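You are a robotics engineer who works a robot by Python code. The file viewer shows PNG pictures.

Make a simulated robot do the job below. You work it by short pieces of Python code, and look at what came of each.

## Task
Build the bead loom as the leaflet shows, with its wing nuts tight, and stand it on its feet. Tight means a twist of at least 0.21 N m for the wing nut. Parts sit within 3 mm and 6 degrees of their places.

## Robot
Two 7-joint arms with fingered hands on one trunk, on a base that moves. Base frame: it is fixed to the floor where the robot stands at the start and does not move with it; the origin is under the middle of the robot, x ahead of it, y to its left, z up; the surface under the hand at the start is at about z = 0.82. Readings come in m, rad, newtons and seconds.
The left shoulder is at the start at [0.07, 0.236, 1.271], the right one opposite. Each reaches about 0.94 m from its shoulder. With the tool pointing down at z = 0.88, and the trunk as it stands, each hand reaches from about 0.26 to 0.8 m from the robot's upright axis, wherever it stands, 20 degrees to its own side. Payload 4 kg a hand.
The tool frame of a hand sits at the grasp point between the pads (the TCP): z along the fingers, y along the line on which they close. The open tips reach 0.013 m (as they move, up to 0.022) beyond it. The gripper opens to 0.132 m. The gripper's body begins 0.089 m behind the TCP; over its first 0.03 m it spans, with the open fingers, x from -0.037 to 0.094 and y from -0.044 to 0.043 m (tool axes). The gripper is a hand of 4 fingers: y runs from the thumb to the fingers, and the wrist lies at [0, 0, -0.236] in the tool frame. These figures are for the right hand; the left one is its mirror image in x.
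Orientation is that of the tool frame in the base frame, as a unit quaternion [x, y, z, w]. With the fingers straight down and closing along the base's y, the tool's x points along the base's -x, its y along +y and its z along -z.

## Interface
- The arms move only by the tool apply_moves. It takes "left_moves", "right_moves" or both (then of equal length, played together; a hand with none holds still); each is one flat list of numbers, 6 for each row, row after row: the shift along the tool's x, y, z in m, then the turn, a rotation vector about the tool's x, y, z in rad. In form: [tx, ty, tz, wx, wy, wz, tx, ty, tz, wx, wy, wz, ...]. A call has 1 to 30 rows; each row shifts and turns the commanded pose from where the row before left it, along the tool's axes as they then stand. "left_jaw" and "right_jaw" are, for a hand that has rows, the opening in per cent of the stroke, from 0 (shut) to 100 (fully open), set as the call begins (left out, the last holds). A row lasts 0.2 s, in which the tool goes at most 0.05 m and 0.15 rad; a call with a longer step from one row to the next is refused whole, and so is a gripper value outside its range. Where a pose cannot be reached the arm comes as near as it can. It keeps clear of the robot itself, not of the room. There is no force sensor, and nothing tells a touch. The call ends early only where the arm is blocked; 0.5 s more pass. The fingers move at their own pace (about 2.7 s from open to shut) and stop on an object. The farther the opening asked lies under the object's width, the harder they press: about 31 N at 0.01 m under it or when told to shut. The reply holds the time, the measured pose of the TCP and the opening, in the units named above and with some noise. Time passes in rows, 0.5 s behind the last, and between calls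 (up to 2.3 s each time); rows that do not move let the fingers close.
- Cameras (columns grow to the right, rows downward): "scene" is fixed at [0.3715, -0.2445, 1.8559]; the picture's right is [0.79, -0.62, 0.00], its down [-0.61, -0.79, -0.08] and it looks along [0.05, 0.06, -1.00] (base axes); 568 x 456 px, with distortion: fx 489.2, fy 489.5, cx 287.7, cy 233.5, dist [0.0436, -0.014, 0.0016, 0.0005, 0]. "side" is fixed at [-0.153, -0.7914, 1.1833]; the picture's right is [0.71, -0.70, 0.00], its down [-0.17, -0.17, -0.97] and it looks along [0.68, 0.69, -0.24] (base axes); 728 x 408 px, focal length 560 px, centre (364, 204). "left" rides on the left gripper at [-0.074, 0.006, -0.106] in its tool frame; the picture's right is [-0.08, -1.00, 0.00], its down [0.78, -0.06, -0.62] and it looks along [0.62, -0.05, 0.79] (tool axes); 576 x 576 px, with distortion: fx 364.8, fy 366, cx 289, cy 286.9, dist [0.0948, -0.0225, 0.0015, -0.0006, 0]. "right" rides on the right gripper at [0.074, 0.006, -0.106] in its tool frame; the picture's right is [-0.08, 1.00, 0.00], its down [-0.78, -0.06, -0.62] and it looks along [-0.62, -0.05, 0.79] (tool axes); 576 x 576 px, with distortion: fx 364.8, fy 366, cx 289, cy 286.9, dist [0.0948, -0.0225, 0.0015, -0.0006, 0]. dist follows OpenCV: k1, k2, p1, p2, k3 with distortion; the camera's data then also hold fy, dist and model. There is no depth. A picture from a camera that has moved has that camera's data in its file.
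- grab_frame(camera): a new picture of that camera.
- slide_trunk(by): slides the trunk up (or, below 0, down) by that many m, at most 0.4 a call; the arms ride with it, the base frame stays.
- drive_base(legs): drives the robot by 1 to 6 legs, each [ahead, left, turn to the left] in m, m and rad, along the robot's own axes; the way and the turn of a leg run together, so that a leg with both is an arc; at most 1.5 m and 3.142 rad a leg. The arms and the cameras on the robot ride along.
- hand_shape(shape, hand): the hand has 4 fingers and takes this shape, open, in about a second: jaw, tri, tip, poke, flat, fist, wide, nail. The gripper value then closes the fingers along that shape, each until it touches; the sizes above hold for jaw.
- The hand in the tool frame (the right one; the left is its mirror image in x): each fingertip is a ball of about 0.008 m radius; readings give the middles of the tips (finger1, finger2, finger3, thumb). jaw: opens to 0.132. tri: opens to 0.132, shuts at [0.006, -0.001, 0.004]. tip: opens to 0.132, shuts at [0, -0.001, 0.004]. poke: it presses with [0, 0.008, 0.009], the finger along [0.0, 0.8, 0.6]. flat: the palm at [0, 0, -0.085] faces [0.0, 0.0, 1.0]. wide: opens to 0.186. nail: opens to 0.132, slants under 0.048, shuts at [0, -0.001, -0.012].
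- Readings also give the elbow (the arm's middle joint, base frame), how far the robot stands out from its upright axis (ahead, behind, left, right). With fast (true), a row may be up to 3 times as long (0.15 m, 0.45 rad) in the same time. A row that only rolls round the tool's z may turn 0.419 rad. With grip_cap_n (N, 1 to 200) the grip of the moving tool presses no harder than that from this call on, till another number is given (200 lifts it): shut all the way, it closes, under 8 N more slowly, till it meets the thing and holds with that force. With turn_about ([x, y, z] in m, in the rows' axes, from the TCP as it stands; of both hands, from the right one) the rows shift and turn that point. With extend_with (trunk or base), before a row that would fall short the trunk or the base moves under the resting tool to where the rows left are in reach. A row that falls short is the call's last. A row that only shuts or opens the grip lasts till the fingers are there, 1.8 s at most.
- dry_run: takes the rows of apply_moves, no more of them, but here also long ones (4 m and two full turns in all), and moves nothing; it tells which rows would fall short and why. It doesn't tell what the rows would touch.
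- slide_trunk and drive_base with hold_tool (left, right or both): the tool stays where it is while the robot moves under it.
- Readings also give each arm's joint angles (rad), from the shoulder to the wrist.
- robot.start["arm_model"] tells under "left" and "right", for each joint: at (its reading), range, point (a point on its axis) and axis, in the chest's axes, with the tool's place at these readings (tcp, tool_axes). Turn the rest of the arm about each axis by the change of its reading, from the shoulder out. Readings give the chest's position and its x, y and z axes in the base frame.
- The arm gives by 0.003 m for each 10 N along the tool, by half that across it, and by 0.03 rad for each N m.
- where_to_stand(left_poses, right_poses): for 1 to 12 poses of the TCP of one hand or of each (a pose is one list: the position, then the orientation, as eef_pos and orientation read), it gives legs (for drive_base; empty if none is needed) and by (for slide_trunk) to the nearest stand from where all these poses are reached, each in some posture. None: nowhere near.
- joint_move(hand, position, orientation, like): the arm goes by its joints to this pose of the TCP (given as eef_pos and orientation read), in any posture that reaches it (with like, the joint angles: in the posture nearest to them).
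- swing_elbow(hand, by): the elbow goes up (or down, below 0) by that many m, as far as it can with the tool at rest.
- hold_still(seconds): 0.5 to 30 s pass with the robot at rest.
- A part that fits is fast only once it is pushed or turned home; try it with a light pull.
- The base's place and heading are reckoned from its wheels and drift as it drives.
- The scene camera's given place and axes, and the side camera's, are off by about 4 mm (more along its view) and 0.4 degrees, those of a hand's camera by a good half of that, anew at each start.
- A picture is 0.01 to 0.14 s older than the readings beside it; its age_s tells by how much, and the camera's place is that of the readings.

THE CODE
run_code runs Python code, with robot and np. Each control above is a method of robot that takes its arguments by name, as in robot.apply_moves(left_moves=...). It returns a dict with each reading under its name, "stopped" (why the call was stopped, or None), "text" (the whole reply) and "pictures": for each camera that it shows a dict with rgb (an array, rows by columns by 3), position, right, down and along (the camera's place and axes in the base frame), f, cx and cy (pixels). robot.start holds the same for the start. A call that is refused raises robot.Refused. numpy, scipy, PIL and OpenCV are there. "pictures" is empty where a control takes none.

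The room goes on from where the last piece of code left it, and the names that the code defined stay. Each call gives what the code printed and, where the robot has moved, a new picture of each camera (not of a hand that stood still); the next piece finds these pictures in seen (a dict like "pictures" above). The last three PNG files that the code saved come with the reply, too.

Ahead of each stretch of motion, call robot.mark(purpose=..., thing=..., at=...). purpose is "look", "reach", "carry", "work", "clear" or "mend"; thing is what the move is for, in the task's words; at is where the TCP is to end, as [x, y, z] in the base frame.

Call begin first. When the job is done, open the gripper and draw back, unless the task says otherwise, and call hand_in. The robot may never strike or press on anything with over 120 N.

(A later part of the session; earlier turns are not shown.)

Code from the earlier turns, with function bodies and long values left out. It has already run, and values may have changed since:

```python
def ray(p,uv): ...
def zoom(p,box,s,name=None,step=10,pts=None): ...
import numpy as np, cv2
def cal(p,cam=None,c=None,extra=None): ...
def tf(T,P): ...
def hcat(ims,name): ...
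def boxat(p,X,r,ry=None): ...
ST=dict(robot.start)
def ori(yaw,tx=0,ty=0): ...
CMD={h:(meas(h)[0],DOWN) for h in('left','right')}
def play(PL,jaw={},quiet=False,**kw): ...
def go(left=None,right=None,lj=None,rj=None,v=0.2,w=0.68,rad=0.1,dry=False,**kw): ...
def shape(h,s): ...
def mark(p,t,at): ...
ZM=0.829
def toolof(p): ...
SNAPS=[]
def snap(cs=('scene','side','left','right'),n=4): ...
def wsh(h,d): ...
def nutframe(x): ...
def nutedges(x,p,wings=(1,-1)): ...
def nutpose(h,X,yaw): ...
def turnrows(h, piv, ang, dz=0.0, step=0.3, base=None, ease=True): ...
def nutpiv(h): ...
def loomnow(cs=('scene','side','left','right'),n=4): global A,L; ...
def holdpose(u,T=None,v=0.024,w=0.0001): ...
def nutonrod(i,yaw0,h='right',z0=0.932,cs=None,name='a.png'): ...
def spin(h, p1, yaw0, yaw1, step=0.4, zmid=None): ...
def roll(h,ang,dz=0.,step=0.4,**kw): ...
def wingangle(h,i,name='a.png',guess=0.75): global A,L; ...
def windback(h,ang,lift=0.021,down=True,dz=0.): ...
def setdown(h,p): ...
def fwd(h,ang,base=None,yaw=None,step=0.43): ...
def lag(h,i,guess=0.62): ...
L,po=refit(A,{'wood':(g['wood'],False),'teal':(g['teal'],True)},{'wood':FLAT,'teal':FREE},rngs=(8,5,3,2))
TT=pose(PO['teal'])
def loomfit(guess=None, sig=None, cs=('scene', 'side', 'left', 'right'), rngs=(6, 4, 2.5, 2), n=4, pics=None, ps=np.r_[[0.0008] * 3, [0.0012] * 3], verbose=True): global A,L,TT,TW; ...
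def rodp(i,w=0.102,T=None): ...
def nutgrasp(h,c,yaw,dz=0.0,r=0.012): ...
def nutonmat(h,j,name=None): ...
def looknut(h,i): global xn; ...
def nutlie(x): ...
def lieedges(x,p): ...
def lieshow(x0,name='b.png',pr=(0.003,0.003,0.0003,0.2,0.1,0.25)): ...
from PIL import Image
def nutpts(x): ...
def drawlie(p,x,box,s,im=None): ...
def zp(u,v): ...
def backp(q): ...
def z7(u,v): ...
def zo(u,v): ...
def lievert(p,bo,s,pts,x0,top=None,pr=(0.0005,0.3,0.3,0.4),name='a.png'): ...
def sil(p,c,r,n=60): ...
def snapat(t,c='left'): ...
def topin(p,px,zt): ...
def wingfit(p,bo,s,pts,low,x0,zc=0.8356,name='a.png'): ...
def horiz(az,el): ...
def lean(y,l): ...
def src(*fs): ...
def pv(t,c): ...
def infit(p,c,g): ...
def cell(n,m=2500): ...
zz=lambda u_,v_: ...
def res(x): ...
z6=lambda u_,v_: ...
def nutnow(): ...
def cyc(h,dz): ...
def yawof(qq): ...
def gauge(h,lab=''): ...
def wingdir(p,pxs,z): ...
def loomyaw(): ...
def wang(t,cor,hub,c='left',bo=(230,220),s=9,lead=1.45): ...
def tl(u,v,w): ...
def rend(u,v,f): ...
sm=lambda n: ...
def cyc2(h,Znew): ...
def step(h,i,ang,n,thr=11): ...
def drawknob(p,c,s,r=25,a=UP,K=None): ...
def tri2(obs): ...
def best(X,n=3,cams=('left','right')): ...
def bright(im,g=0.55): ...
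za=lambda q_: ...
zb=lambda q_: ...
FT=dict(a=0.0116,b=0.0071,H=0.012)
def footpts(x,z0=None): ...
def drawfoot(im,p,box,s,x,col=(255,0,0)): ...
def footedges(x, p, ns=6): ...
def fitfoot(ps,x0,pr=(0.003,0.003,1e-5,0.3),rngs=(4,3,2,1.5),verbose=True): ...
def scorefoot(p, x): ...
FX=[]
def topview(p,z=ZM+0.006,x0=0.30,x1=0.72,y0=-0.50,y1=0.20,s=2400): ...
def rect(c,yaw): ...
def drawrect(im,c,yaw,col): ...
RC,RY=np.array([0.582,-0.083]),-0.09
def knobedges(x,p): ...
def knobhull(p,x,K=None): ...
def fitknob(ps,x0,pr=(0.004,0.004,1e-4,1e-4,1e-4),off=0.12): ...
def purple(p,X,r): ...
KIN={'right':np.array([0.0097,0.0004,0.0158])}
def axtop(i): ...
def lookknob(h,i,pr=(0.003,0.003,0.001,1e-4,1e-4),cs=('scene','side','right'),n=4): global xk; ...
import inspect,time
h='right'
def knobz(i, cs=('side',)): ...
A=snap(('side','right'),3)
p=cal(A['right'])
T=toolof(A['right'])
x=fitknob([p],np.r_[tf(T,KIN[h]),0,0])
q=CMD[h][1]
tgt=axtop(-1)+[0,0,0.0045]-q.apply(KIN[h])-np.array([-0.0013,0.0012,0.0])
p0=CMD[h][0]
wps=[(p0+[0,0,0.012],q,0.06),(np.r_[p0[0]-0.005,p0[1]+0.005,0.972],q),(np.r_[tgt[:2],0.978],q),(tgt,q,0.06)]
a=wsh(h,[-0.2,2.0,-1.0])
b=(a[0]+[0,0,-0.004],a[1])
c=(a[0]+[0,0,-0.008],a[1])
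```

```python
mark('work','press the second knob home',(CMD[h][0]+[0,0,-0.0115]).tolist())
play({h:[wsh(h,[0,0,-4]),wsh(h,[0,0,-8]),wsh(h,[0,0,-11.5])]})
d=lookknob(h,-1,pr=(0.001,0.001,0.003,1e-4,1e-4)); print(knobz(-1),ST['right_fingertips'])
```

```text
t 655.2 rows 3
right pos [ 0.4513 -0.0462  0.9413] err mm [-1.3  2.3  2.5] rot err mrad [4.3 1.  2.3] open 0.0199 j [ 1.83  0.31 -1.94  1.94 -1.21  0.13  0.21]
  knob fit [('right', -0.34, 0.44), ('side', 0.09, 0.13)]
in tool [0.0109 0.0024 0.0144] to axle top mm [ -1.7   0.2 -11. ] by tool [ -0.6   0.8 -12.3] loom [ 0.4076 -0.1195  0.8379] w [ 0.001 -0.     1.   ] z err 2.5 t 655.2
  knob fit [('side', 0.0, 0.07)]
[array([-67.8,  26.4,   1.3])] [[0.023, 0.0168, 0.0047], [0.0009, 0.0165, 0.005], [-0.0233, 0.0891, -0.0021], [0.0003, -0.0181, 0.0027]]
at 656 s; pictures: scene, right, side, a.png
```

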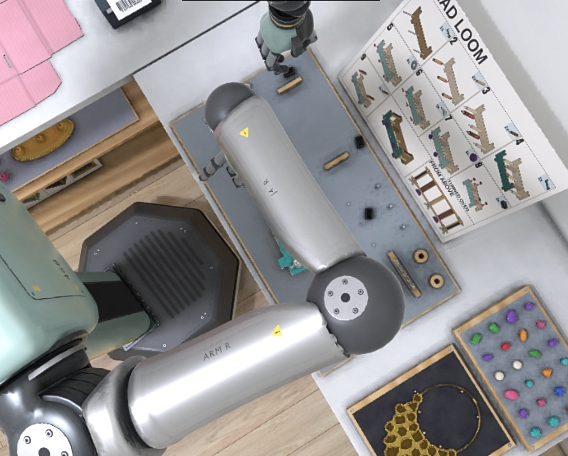

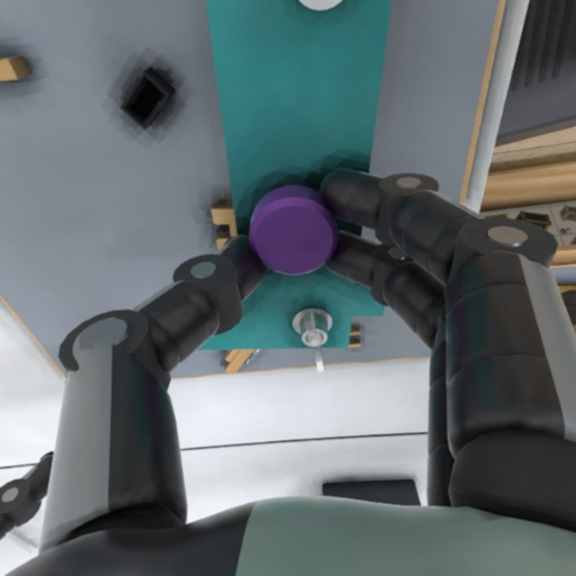

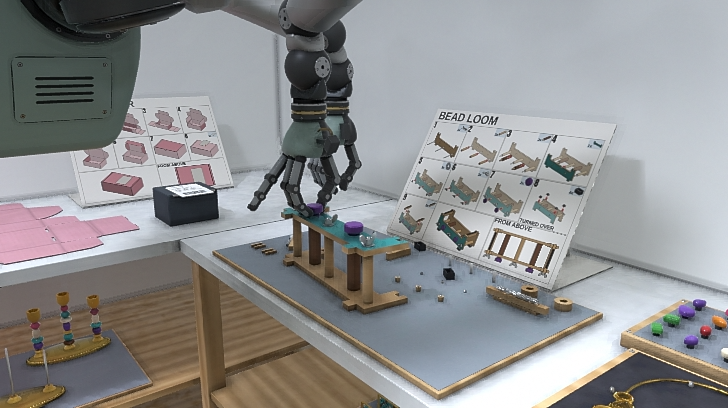

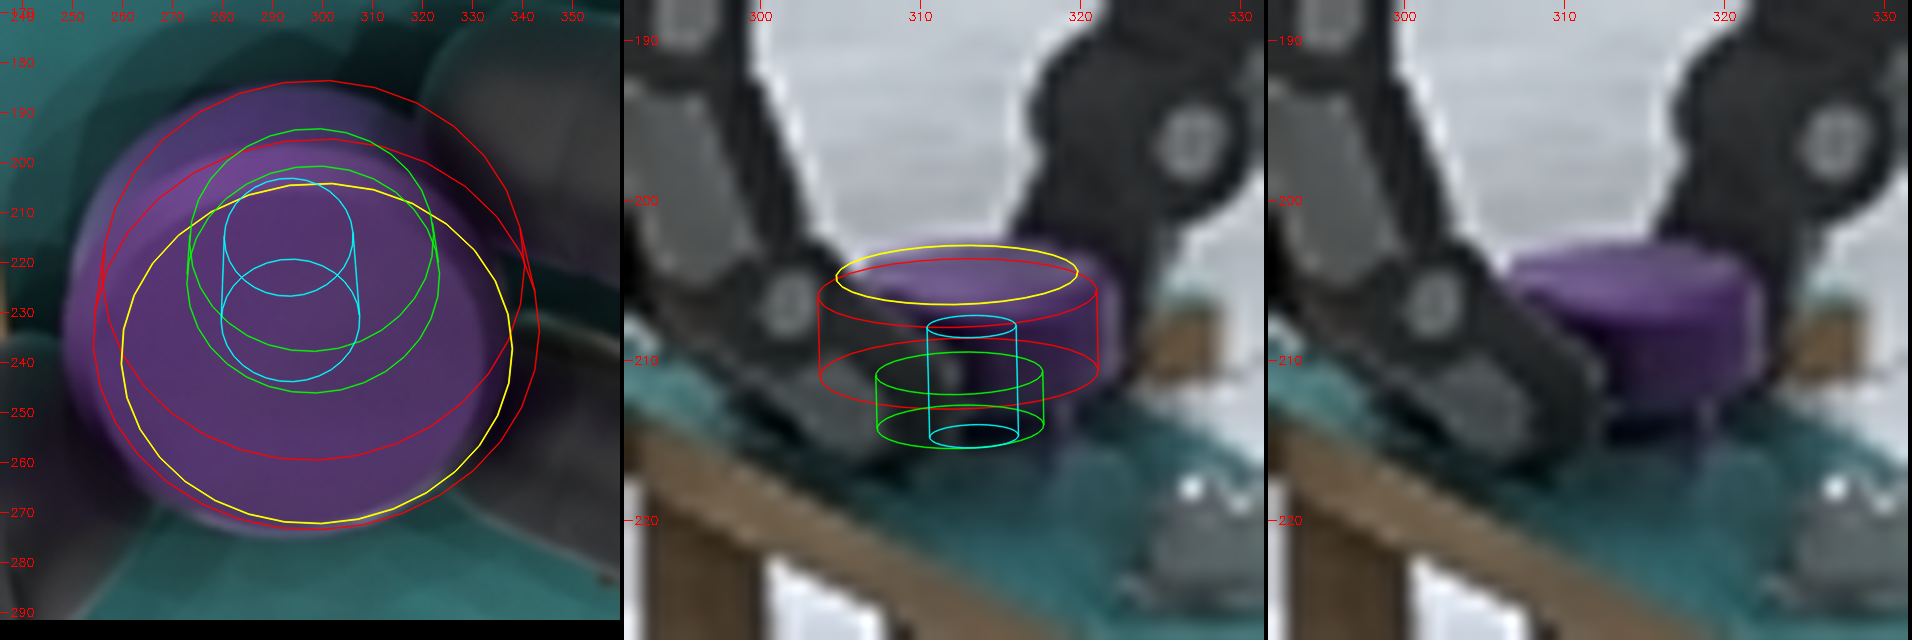

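```python
mark('work','light pull on the second knob',(CMD[h][0]+[0,0,0.011]).tolist())
play({h:[wsh(h,[0,0,4]),wsh(h,[0,0,8]),wsh(h,[0,0,11])]})
loomfit(sig=[0.004,0.004,0.003,0.03,0.03,0.03],cs=('scene','side','right'))
print(knobz(-1),ST['right_fingertips'])
im=drawknob(L['side'],tf(TT,[-0.068,0.026,0.0018]),16,20); hcat([im,zoom(L['side'],(270,185,420,315),5,None,10)],'a.png')
```

```text
t 657.2 rows 3
right pos [ 0.4503 -0.0471  0.9489] err mm [-2.3  1.4 -0.9] rot err mrad [ 4.6  3.9 -0.5] open 0.0192 j [ 1.86  0.3  -1.95  1.94 -1.2   0.16  0.22]
  [('scene', 1, 15, 0.12), ('side', 0, 103, 0.09), ('side', 1, 68, 0.1), ('right', 0, 11, 0.12), ('right', 1, 37, 0.11)]
  loom [ 0.4078 -0.1195  0.8382] u [-0.227 -0.974  0.   ] v [ 0.974 -0.227 -0.002] w [ 0.002 -0.     1.   ] moved [ 0.   0.3  0.2 -1.3 -0.3 -3.5]
  knob fit [('side', 0.01, 0.15)]
[array([-67.9,  26.2,   1.9])] [[0.0228, 0.0174, 0.0061], [0.0001, 0.0179, 0.005], [-0.0228, 0.1004, -0.0099], [-0.0005, -0.0194, 0.0035]]
at 657 s; pictures: scene, right, side, a.png
```

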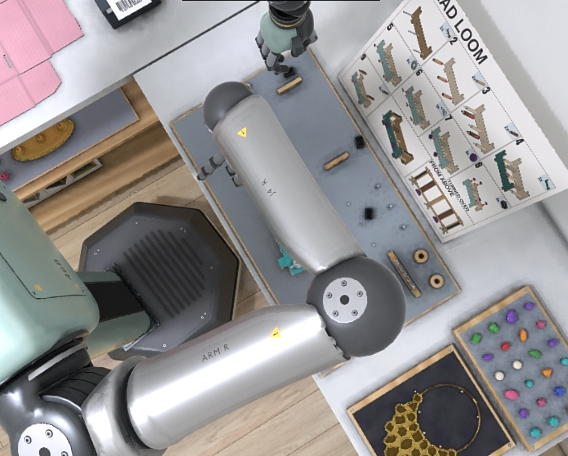

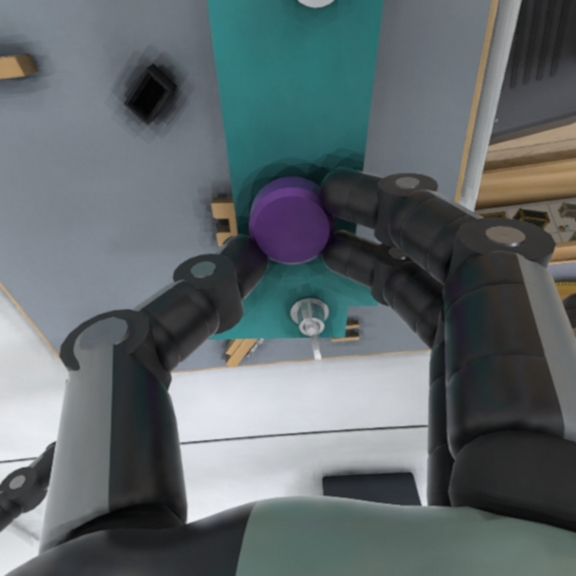

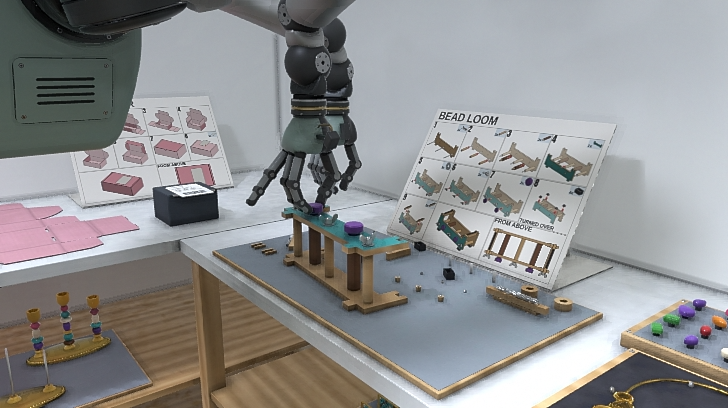

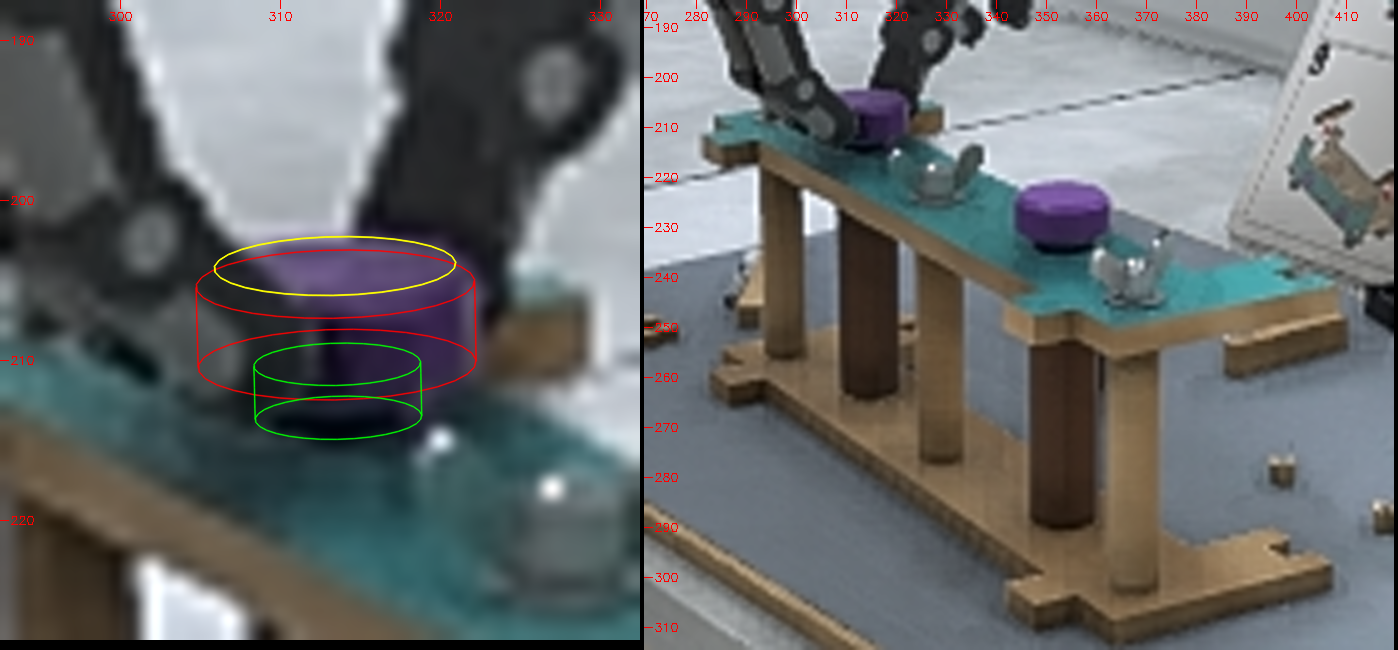

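```python
q=CMD[h][1]; kc=tf(TT,[-0.068,0.026,0.0018+0.017])
tcp=kc-q.apply([0.003,0.0,0.0156])-np.array([-0.0013,0.001,0.0])
mark('work','press the second knob home',(tcp+[0,0,-0.010]).tolist())
p0=CMD[h][0]
play({h:[((p0+tcp)/2+[0,0,0.004],q),(tcp+[0,0,0.004],q),(tcp+[0,0,0.002],q),(tcp+[0,0,-0.004],q),(tcp+[0,0,-0.0105],q)]},{h:0.010},grip_cap_n=15)
loomfit(sig=[0.004,0.004,0.0002,0.001,0.001,0.03],cs=('scene','side','right')); print('pressed',knobz(-1))
hcat([zoom(A['side'],(280,170,350,235),10,None,10),zoom(A['right'],(220,140,380,300),4,None,20)],'a.png')
```

```text
t 658.7 rows 5
right pos [ 0.449  -0.0561  0.9546] err mm [-1.6  1.1  3.8] rot err mrad [ 4.6  3.9 -0.5] open 0.0154 j [ 1.87  0.33 -1.94  1.97 -1.21  0.16  0.21]
  [('scene', 1, 13, 0.09), ('side', 0, 101, 0.08), ('side', 1, 73, 0.12), ('right', 0, 13, 0.06), ('right', 1, 34, 0.11)]
  loom [ 0.4065 -0.1278  0.8381] u [-0.226 -0.974 -0.   ] v [ 0.974 -0.226 -0.002] w [ 0.002 -0.     1.   ] moved [ 8.4  0.6 -0.1  0.1  0.3  1.5]
  knob fit [('side', -0.07, 0.25)]
pressed [array([-68. ,  26. ,   0.5])]
at 659 s; pictures: scene, right, side, a.png
```

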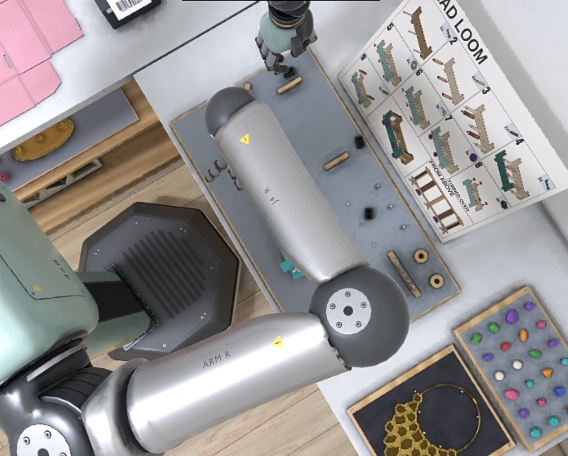

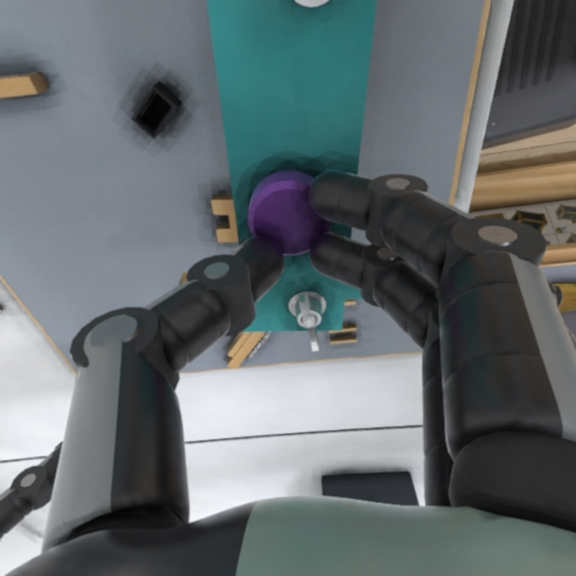

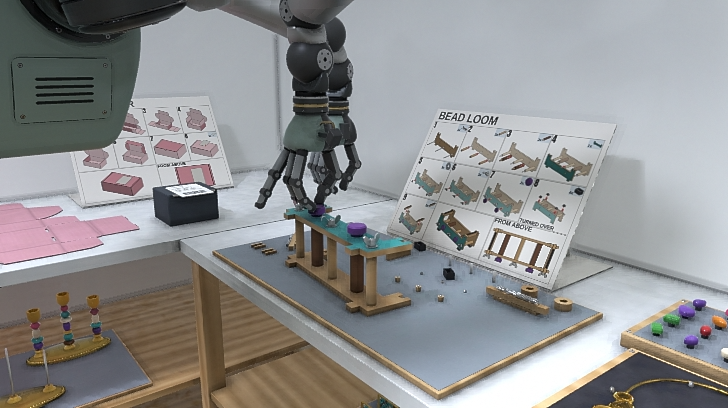

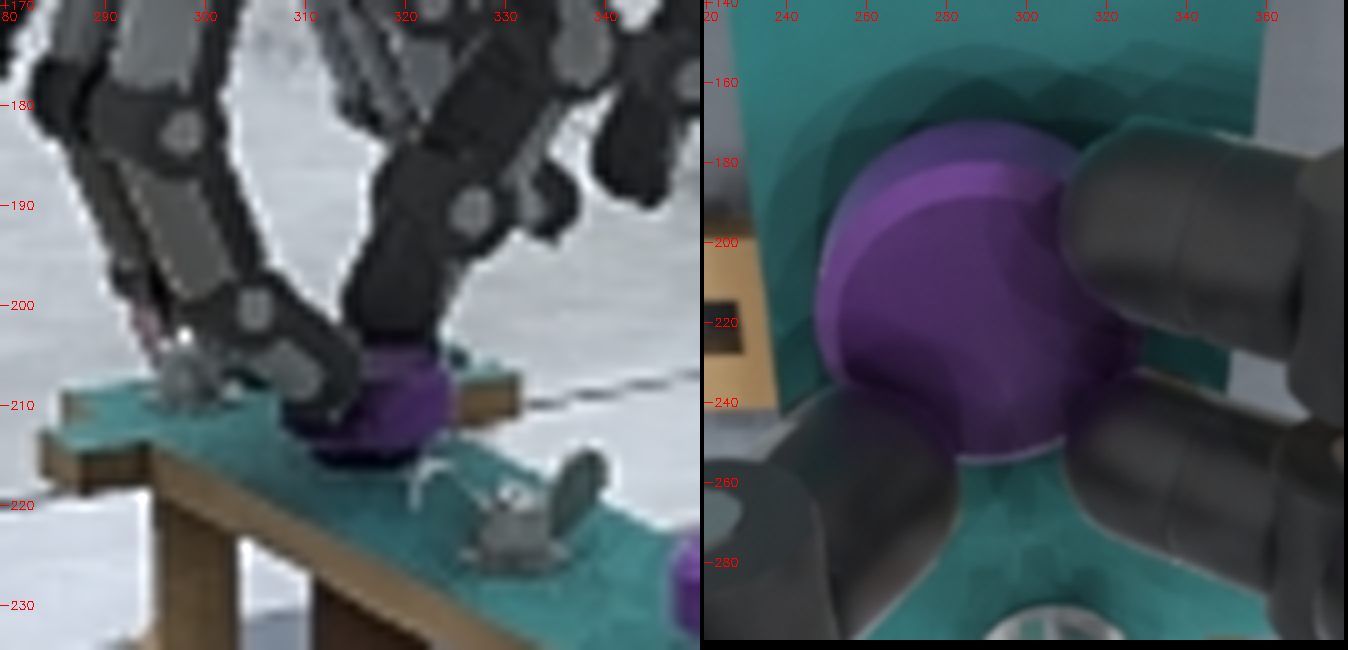

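```python
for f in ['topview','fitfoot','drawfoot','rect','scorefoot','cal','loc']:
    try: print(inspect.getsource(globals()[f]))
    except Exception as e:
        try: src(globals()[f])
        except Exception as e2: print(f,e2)
print(FT,FX)
A=snap(('scene','side','left','right'),3)
Image.fromarray(A['left']['rgb']).resize((1152,1152)).save('a.png')
print([ (round(s[0],1),list(s[1].keys())) for s in SNAPS[-14:]])
```

```text
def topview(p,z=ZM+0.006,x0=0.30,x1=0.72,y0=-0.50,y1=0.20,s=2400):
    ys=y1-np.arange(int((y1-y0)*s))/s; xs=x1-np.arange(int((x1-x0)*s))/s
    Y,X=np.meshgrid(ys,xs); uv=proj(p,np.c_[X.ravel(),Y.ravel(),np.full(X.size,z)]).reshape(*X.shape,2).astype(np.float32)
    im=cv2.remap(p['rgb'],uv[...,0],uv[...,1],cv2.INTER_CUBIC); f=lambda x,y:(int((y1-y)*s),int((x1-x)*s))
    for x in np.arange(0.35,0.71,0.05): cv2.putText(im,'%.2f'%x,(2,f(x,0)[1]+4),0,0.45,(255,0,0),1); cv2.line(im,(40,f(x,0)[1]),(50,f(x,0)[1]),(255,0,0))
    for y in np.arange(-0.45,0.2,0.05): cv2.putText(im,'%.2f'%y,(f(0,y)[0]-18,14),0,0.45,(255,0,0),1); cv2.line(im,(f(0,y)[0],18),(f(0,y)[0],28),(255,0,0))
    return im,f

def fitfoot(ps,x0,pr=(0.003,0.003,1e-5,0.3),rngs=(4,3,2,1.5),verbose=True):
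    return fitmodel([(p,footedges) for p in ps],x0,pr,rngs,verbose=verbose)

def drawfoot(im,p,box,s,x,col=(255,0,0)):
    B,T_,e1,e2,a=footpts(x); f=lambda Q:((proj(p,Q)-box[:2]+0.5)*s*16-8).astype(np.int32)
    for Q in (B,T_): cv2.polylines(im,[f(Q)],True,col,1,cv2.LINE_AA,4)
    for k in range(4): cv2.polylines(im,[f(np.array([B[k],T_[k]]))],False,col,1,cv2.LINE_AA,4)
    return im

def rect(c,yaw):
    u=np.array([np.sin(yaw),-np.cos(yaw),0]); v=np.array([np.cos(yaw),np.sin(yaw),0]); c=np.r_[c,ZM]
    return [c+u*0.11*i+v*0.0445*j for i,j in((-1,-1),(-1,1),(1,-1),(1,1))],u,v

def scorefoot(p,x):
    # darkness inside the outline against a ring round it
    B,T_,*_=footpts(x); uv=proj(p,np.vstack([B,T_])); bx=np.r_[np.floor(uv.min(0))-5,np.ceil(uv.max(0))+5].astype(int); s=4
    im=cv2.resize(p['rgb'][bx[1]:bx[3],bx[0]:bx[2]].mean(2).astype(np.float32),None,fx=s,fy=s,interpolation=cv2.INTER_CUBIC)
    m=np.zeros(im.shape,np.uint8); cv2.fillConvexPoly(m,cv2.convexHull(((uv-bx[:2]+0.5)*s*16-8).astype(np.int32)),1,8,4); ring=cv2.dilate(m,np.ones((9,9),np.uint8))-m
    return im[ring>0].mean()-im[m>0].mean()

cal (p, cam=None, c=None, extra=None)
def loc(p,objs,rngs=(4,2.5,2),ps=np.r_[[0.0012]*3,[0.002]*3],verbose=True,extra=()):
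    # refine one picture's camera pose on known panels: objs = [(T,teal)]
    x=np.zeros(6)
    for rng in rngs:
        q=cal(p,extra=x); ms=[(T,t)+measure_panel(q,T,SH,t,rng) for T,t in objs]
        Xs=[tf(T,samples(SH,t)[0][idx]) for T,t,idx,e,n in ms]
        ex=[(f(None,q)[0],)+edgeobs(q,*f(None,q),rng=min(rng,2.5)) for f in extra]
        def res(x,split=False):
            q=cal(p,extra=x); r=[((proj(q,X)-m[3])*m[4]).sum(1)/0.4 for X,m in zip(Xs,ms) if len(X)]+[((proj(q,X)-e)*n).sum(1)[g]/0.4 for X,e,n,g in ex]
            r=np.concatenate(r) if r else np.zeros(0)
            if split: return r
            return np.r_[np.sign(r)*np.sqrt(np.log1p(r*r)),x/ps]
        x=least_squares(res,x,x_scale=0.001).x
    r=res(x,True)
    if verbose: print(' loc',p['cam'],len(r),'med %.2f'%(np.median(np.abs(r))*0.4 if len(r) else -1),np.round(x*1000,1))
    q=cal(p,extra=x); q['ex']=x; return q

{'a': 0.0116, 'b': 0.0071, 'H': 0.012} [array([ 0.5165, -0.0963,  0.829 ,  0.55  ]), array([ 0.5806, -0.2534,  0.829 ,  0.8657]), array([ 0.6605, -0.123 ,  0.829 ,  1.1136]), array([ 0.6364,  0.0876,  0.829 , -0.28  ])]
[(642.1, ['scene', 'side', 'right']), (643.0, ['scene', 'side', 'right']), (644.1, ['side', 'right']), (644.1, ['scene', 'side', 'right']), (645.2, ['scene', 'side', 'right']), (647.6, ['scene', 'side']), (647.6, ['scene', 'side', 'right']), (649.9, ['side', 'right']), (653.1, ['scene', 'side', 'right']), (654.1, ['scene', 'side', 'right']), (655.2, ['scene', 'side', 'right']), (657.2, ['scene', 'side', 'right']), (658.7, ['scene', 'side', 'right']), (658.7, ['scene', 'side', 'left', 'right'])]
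at 659 s; pictures: a.png
```

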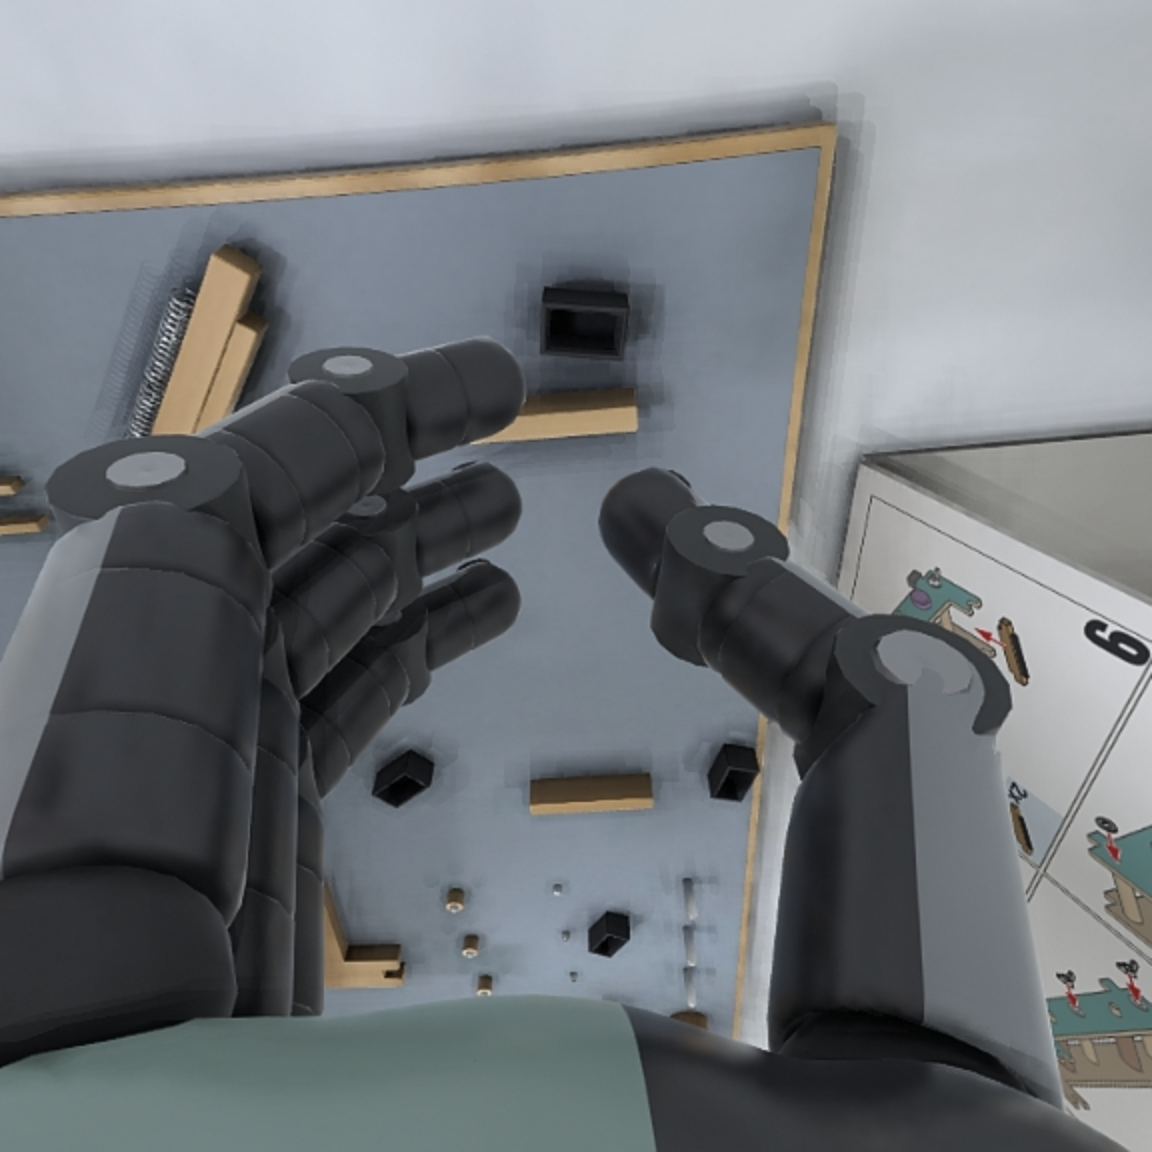

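```python
pl=cal(A['left']); 
im,f=topview(pl,z=ZM+0.010,x0=0.42,x1=0.72,y0=-0.32,y1=0.17,s=3600)
ps=[s for s in SNAPS if abs(s[0]-649.9)<0.2 or abs(s[0]-647.6)<0.2][0][1]['scene']
im2,f=topview(cal(ps),z=ZM+0.010,x0=0.42,x1=0.72,y0=-0.32,y1=0.17,s=3600)
P,u_,v_=rect(RC,RY)
for I in (im,im2):
    for c in P:
        pts=np.array([f(*(c+u_*0.0116*i+v_*0.0071*j)[:2]) for i,j in((1,1),(1,-1),(-1,-1),(-1,1))]); cv2.polylines(I,[pts],True,(255,255,0),1)
Image.fromarray(im).save('a.png'); Image.fromarray(im2).save('b.png')
```

```text
at 659 s; pictures: a.png, b.png
```

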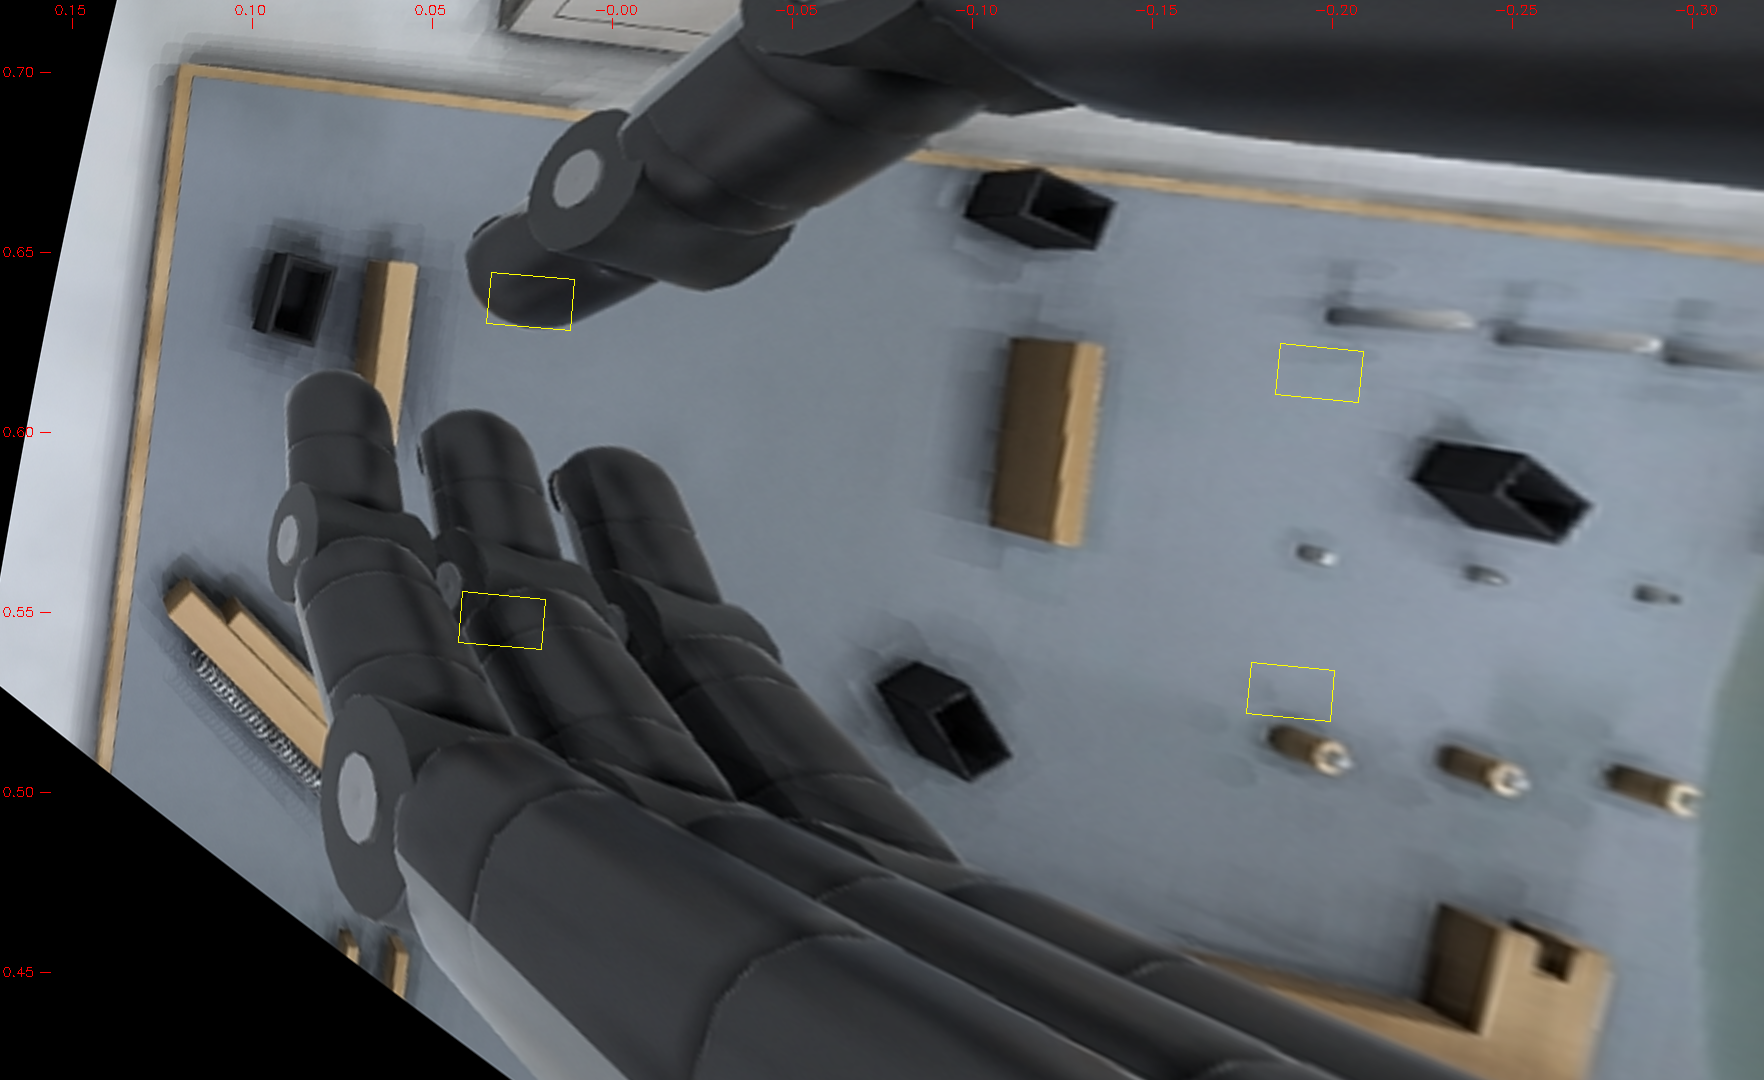

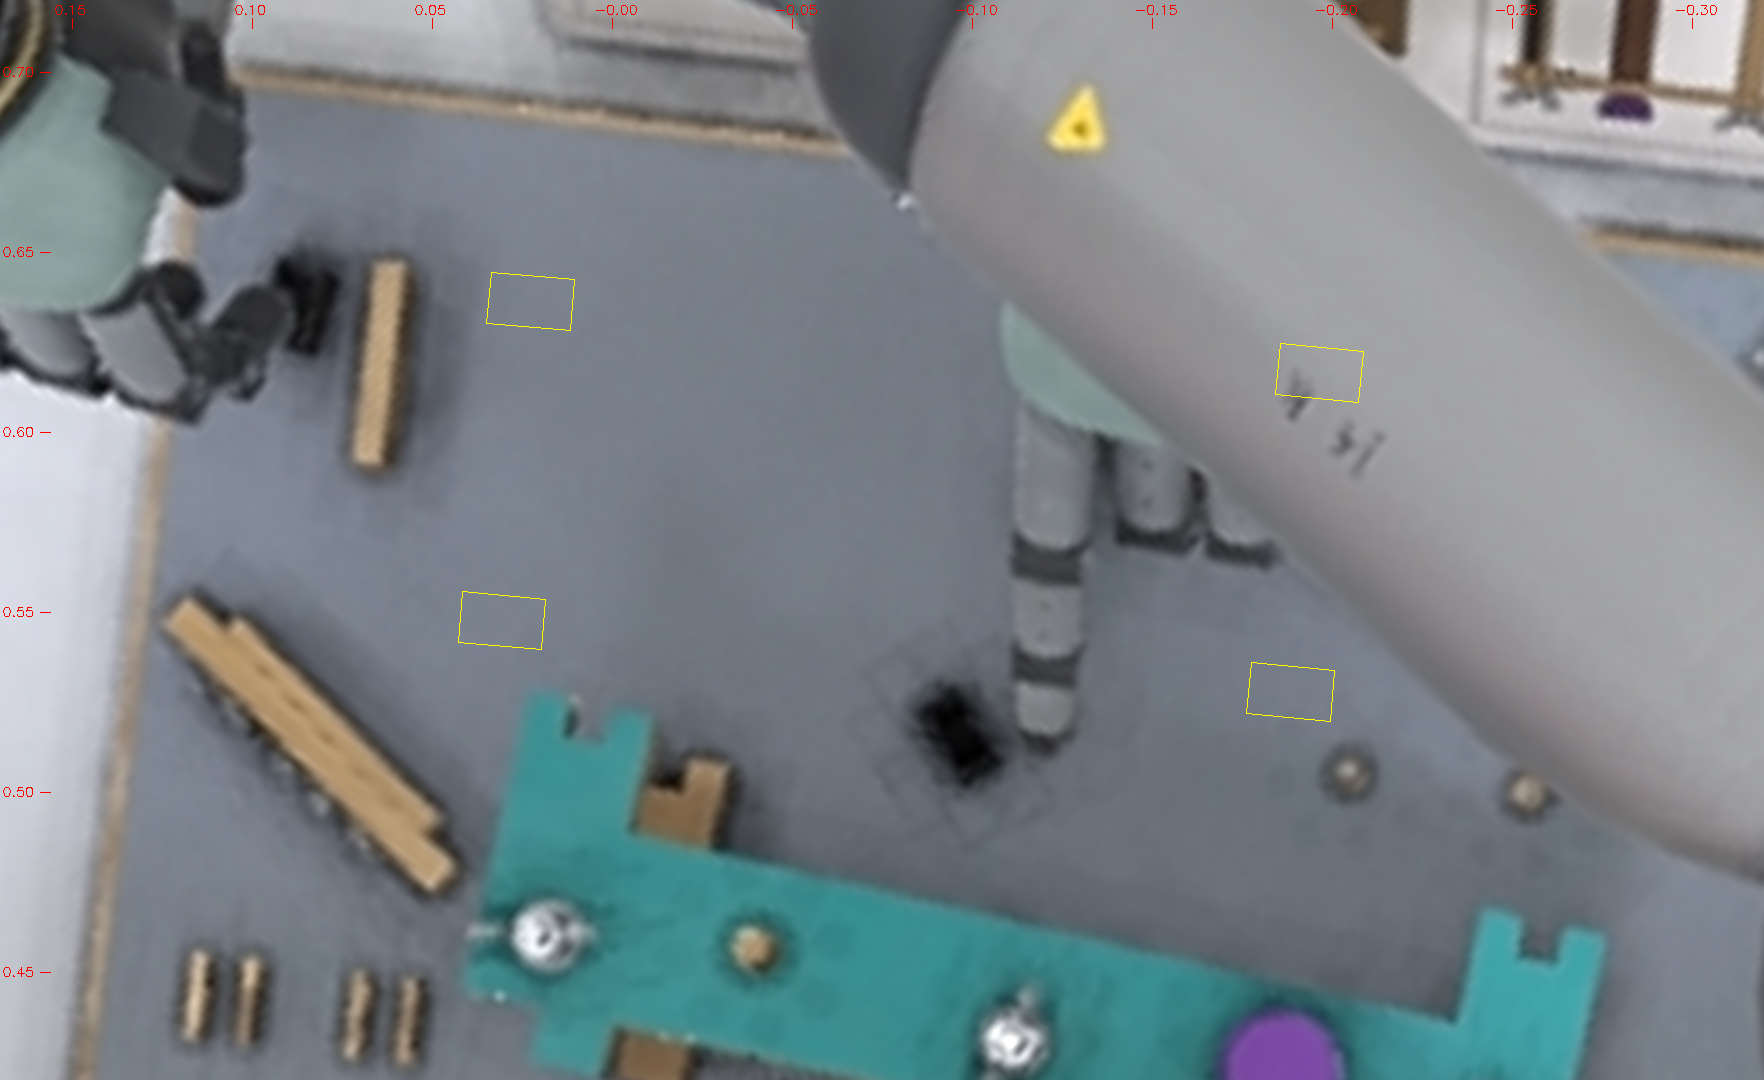

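```python
s=[s for s in SNAPS if abs(s[0]-647.6)<0.2][-1]; p=cal(s[1]['right']); T=toolof(s[1]['right']); Ti=np.linalg.inv(T)
def on_x(uv,xx):
    o=tf(Ti,p['position']); d=Ti[:3,:3]@np.ravel(ray(p,uv)); return (o+d*(xx-o[0])/d[0])
for nm,uv,xx in(('th dip',(173,272),0.0105),('th pip',(70,343),0.0125),('th pip outer',(28,362),0.0125),('f1 dip',(445,181),0.032),('f1 pip',(545,238),0.033)):
    print(nm,on_x(uv,xx).round(4))
s=[s for s in SNAPS if abs(s[0]-649.9)<0.2][-1]; p=cal(s[1]['right']); T=toolof(s[1]['right']); Ti=np.linalg.inv(T)
for nm,uv,xx in(('th dip',(203,271),0.0105),('th pip',(98,333),0.0125),('th pip outer',(57,350),0.0125),('f1 dip',(411,183),0.032),('f1 pip',(513,236),0.033)):
    print(nm,on_x(uv,xx).round(4))
def leafgap(P): P=np.array(P); return (0.7169+0.114*P[1]+0.5665*(P[2]-0.83)-P[0])/np.sqrt(1+0.114**2+0.5665**2)
for yaw in(1.11,1.0,0.9):
    q=ori(yaw); t=np.array([0.6605,-0.123,0.845])
    print(yaw,[round(1000*(leafgap(t+q.apply(c))-r),1) for c,r in(([0.004,-0.058,-0.036],0.013),([0.004,-0.036,-0.009],0.011),([0,-0.0225,0.0035],0.0095))])
```

```text
th dip [ 0.0105 -0.0367 -0.0158]
th pip [ 0.0125 -0.0529 -0.0457]
th pip outer [ 0.0125 -0.0597 -0.0508]
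f1 dip [ 0.032   0.0423 -0.0129]
f1 pip [ 0.033   0.0501 -0.045 ]
th dip [ 0.0105 -0.0273 -0.0163]
th pip [ 0.0125 -0.0475 -0.0429]
th pip outer [ 0.0125 -0.0549 -0.0477]
f1 dip [ 0.032   0.0338 -0.0122]
f1 pip [ 0.033   0.0452 -0.0435]
1.11 [np.float64(2.4), np.float64(9.2), np.float64(14.4)]
1.0 [np.float64(4.9), np.float64(10.9), np.float64(15.2)]
0.9 [np.float64(7.7), np.float64(12.7), np.float64(16.2)]
at 659 s; pictures: none, as the robot has not moved
```

```python
h='right'
mark('clear','second knob',(CMD[h][0]+[0,0,0.045]).tolist())
play({h:[wsh(h,[0,0,15]),wsh(h,[3,-1,35]),wsh(h,[15,-5,45])]},{h:0.04},grip_cap_n=20)
BI={'left':np.array([-0.0015,0.0015,0.0008]),'right':np.array([-0.002,0.002,-0.0003])}
ZG=ZM+0.0161
tR=np.r_[FX[2][:2],ZG+0.03]-BI['right']; tL=np.r_[FX[3][:2],ZG+0.03]-BI['left']
mark('reach','rubber feet',tR.tolist())
shape('right','tip'); shape('left','tip')
qR=ori(1.1136); qL=ori(-0.28+np.pi/2)
wr=[(np.r_[0.60,-0.105,0.985],qR),(np.r_[tR[0]-0.012,tR[1],0.925],qR),(tR,qR)]
wl=[(tL,qL)]
go(left=wl,right=wr,dry=True,rad=0.05,v=0.13)
```

```text
t 659.9 rows 3
right pos [ 0.4655 -0.0622  0.9965] err mm [-0.1  0.   0.7] rot err mrad [ 4.6  3.9 -0.5] open 0.0392 j [ 2.    0.34 -1.96  1.95 -1.19  0.28  0.18]
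None 0.1315 [[ 0.0228  0.098  -0.0078]
 [ 0.0002  0.0731  0.0063]
 [-0.023   0.1017 -0.0123]
 [ 0.0003 -0.0725  0.0044]]
None 0.1311 [[-0.0226  0.0939 -0.0056]
 [-0.0002  0.0731  0.0063]
 [ 0.0227  0.0939 -0.0052]
 [-0.0005 -0.0708  0.0044]]
12 every row is in reach
left fingertips at the last pose, as now bent (base frame): [[0.553, 0.136, 0.88], [0.567, 0.108, 0.869], [0.54, 0.092, 0.88], [0.705, 0.069, 0.871]]
right fingertips at the last pose, as now bent (base frame): [[0.559, -0.1, 0.886], [0.595, -0.092, 0.868], [0.579, -0.059, 0.886], [0.729, -0.158, 0.871]]
at 662 s; pictures: scene, right, left, side
```

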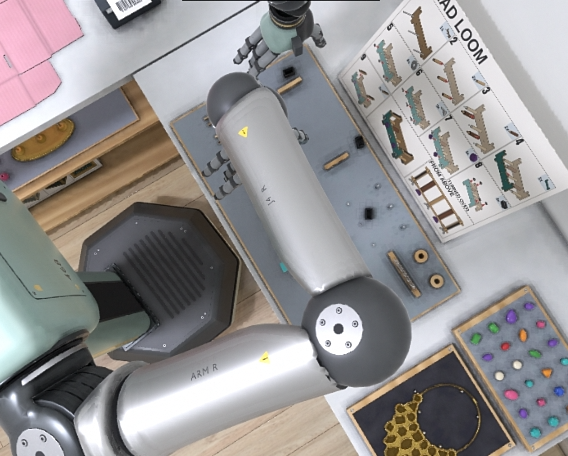

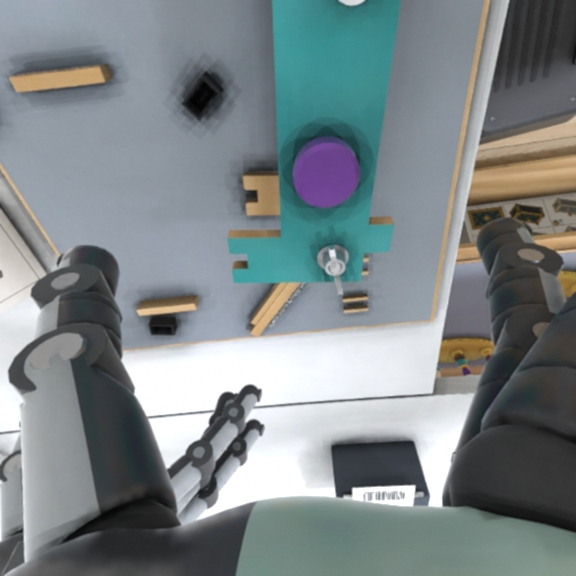

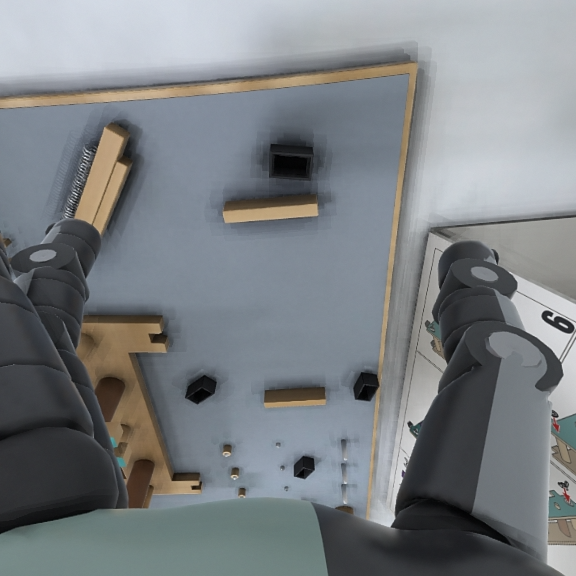

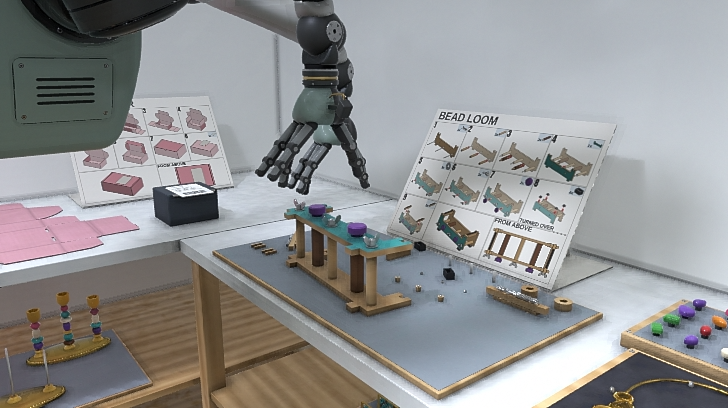

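```python
mark('reach','rubber feet',tR.tolist())
go(left=wl,right=wr,lj=0.036,rj=0.027,rad=0.05,v=0.125,grip_cap_n=20)
def lookfoot(h,i,x0=None,pr=(0.003,0.003,1e-5,0.2),n=3,draw=True,pics=None):
    global A
    A=pics or snap(('scene','side',h),n); p=cal(A[h]); T=toolof(A[h])
    x=fitfoot([p],FX[i] if x0 is None else x0,pr=pr,rngs=(6,4,2.5,1.5),verbose=False); x=np.array(x)
    ci=tf(np.linalg.inv(T),x[:3]); ya=np.arctan2(-T[1,0],-T[0,0]); dy=(x[3]-ya+np.pi/4)%(np.pi/2)-np.pi/4
    print(h,'foot',i,x.round(4),'in tool mm',(ci*1000).round(1),'yaw off %.3f'%dy,'open',ST[h+'_opening'])
    box=boxat(p,x[:3]+[0,0,0.006],70,60); im=zoom(p,box,5,None,20); drawfoot(im,p,np.array(box),5,x)
    return x,ci,dy,im
A0=snap(n=3)
xl,cl,dl,i1=lookfoot('left',3,pics=A0); xr,cr,dr,i2=lookfoot('right',2,pics=A0); hcat([i1,i2],'a.png')
```

```text
t 664.6 rows 12
left pos [0.6359 0.09   0.8764] err mm [-2.   3.9  2.1] rot err mrad [-5.6  0.8 -3.8] open 0.0364 j [ 1.72  0.12 -2.2   1.13 -1.05  0.38 -0.78]
right pos [ 0.6617 -0.1239  0.8732] err mm [-0.8  1.1 -2.2] rot err mrad [-1.5  6.1  8. ] open 0.0278 j [ 1.69  0.12 -2.22  0.99 -1.08  0.44 -0.18]
left foot 3 [ 0.6364  0.0878  0.829  -0.2873] in tool mm [-0.   0.3 47. ] yaw off -0.005 open 0.0364
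right foot 2 [ 0.6609 -0.1207  0.829   1.1414] in tool mm [-2.3  1.2 44. ] yaw off 0.021 open 0.0278
at 665 s; pictures: scene, right, left, side, a.png
```

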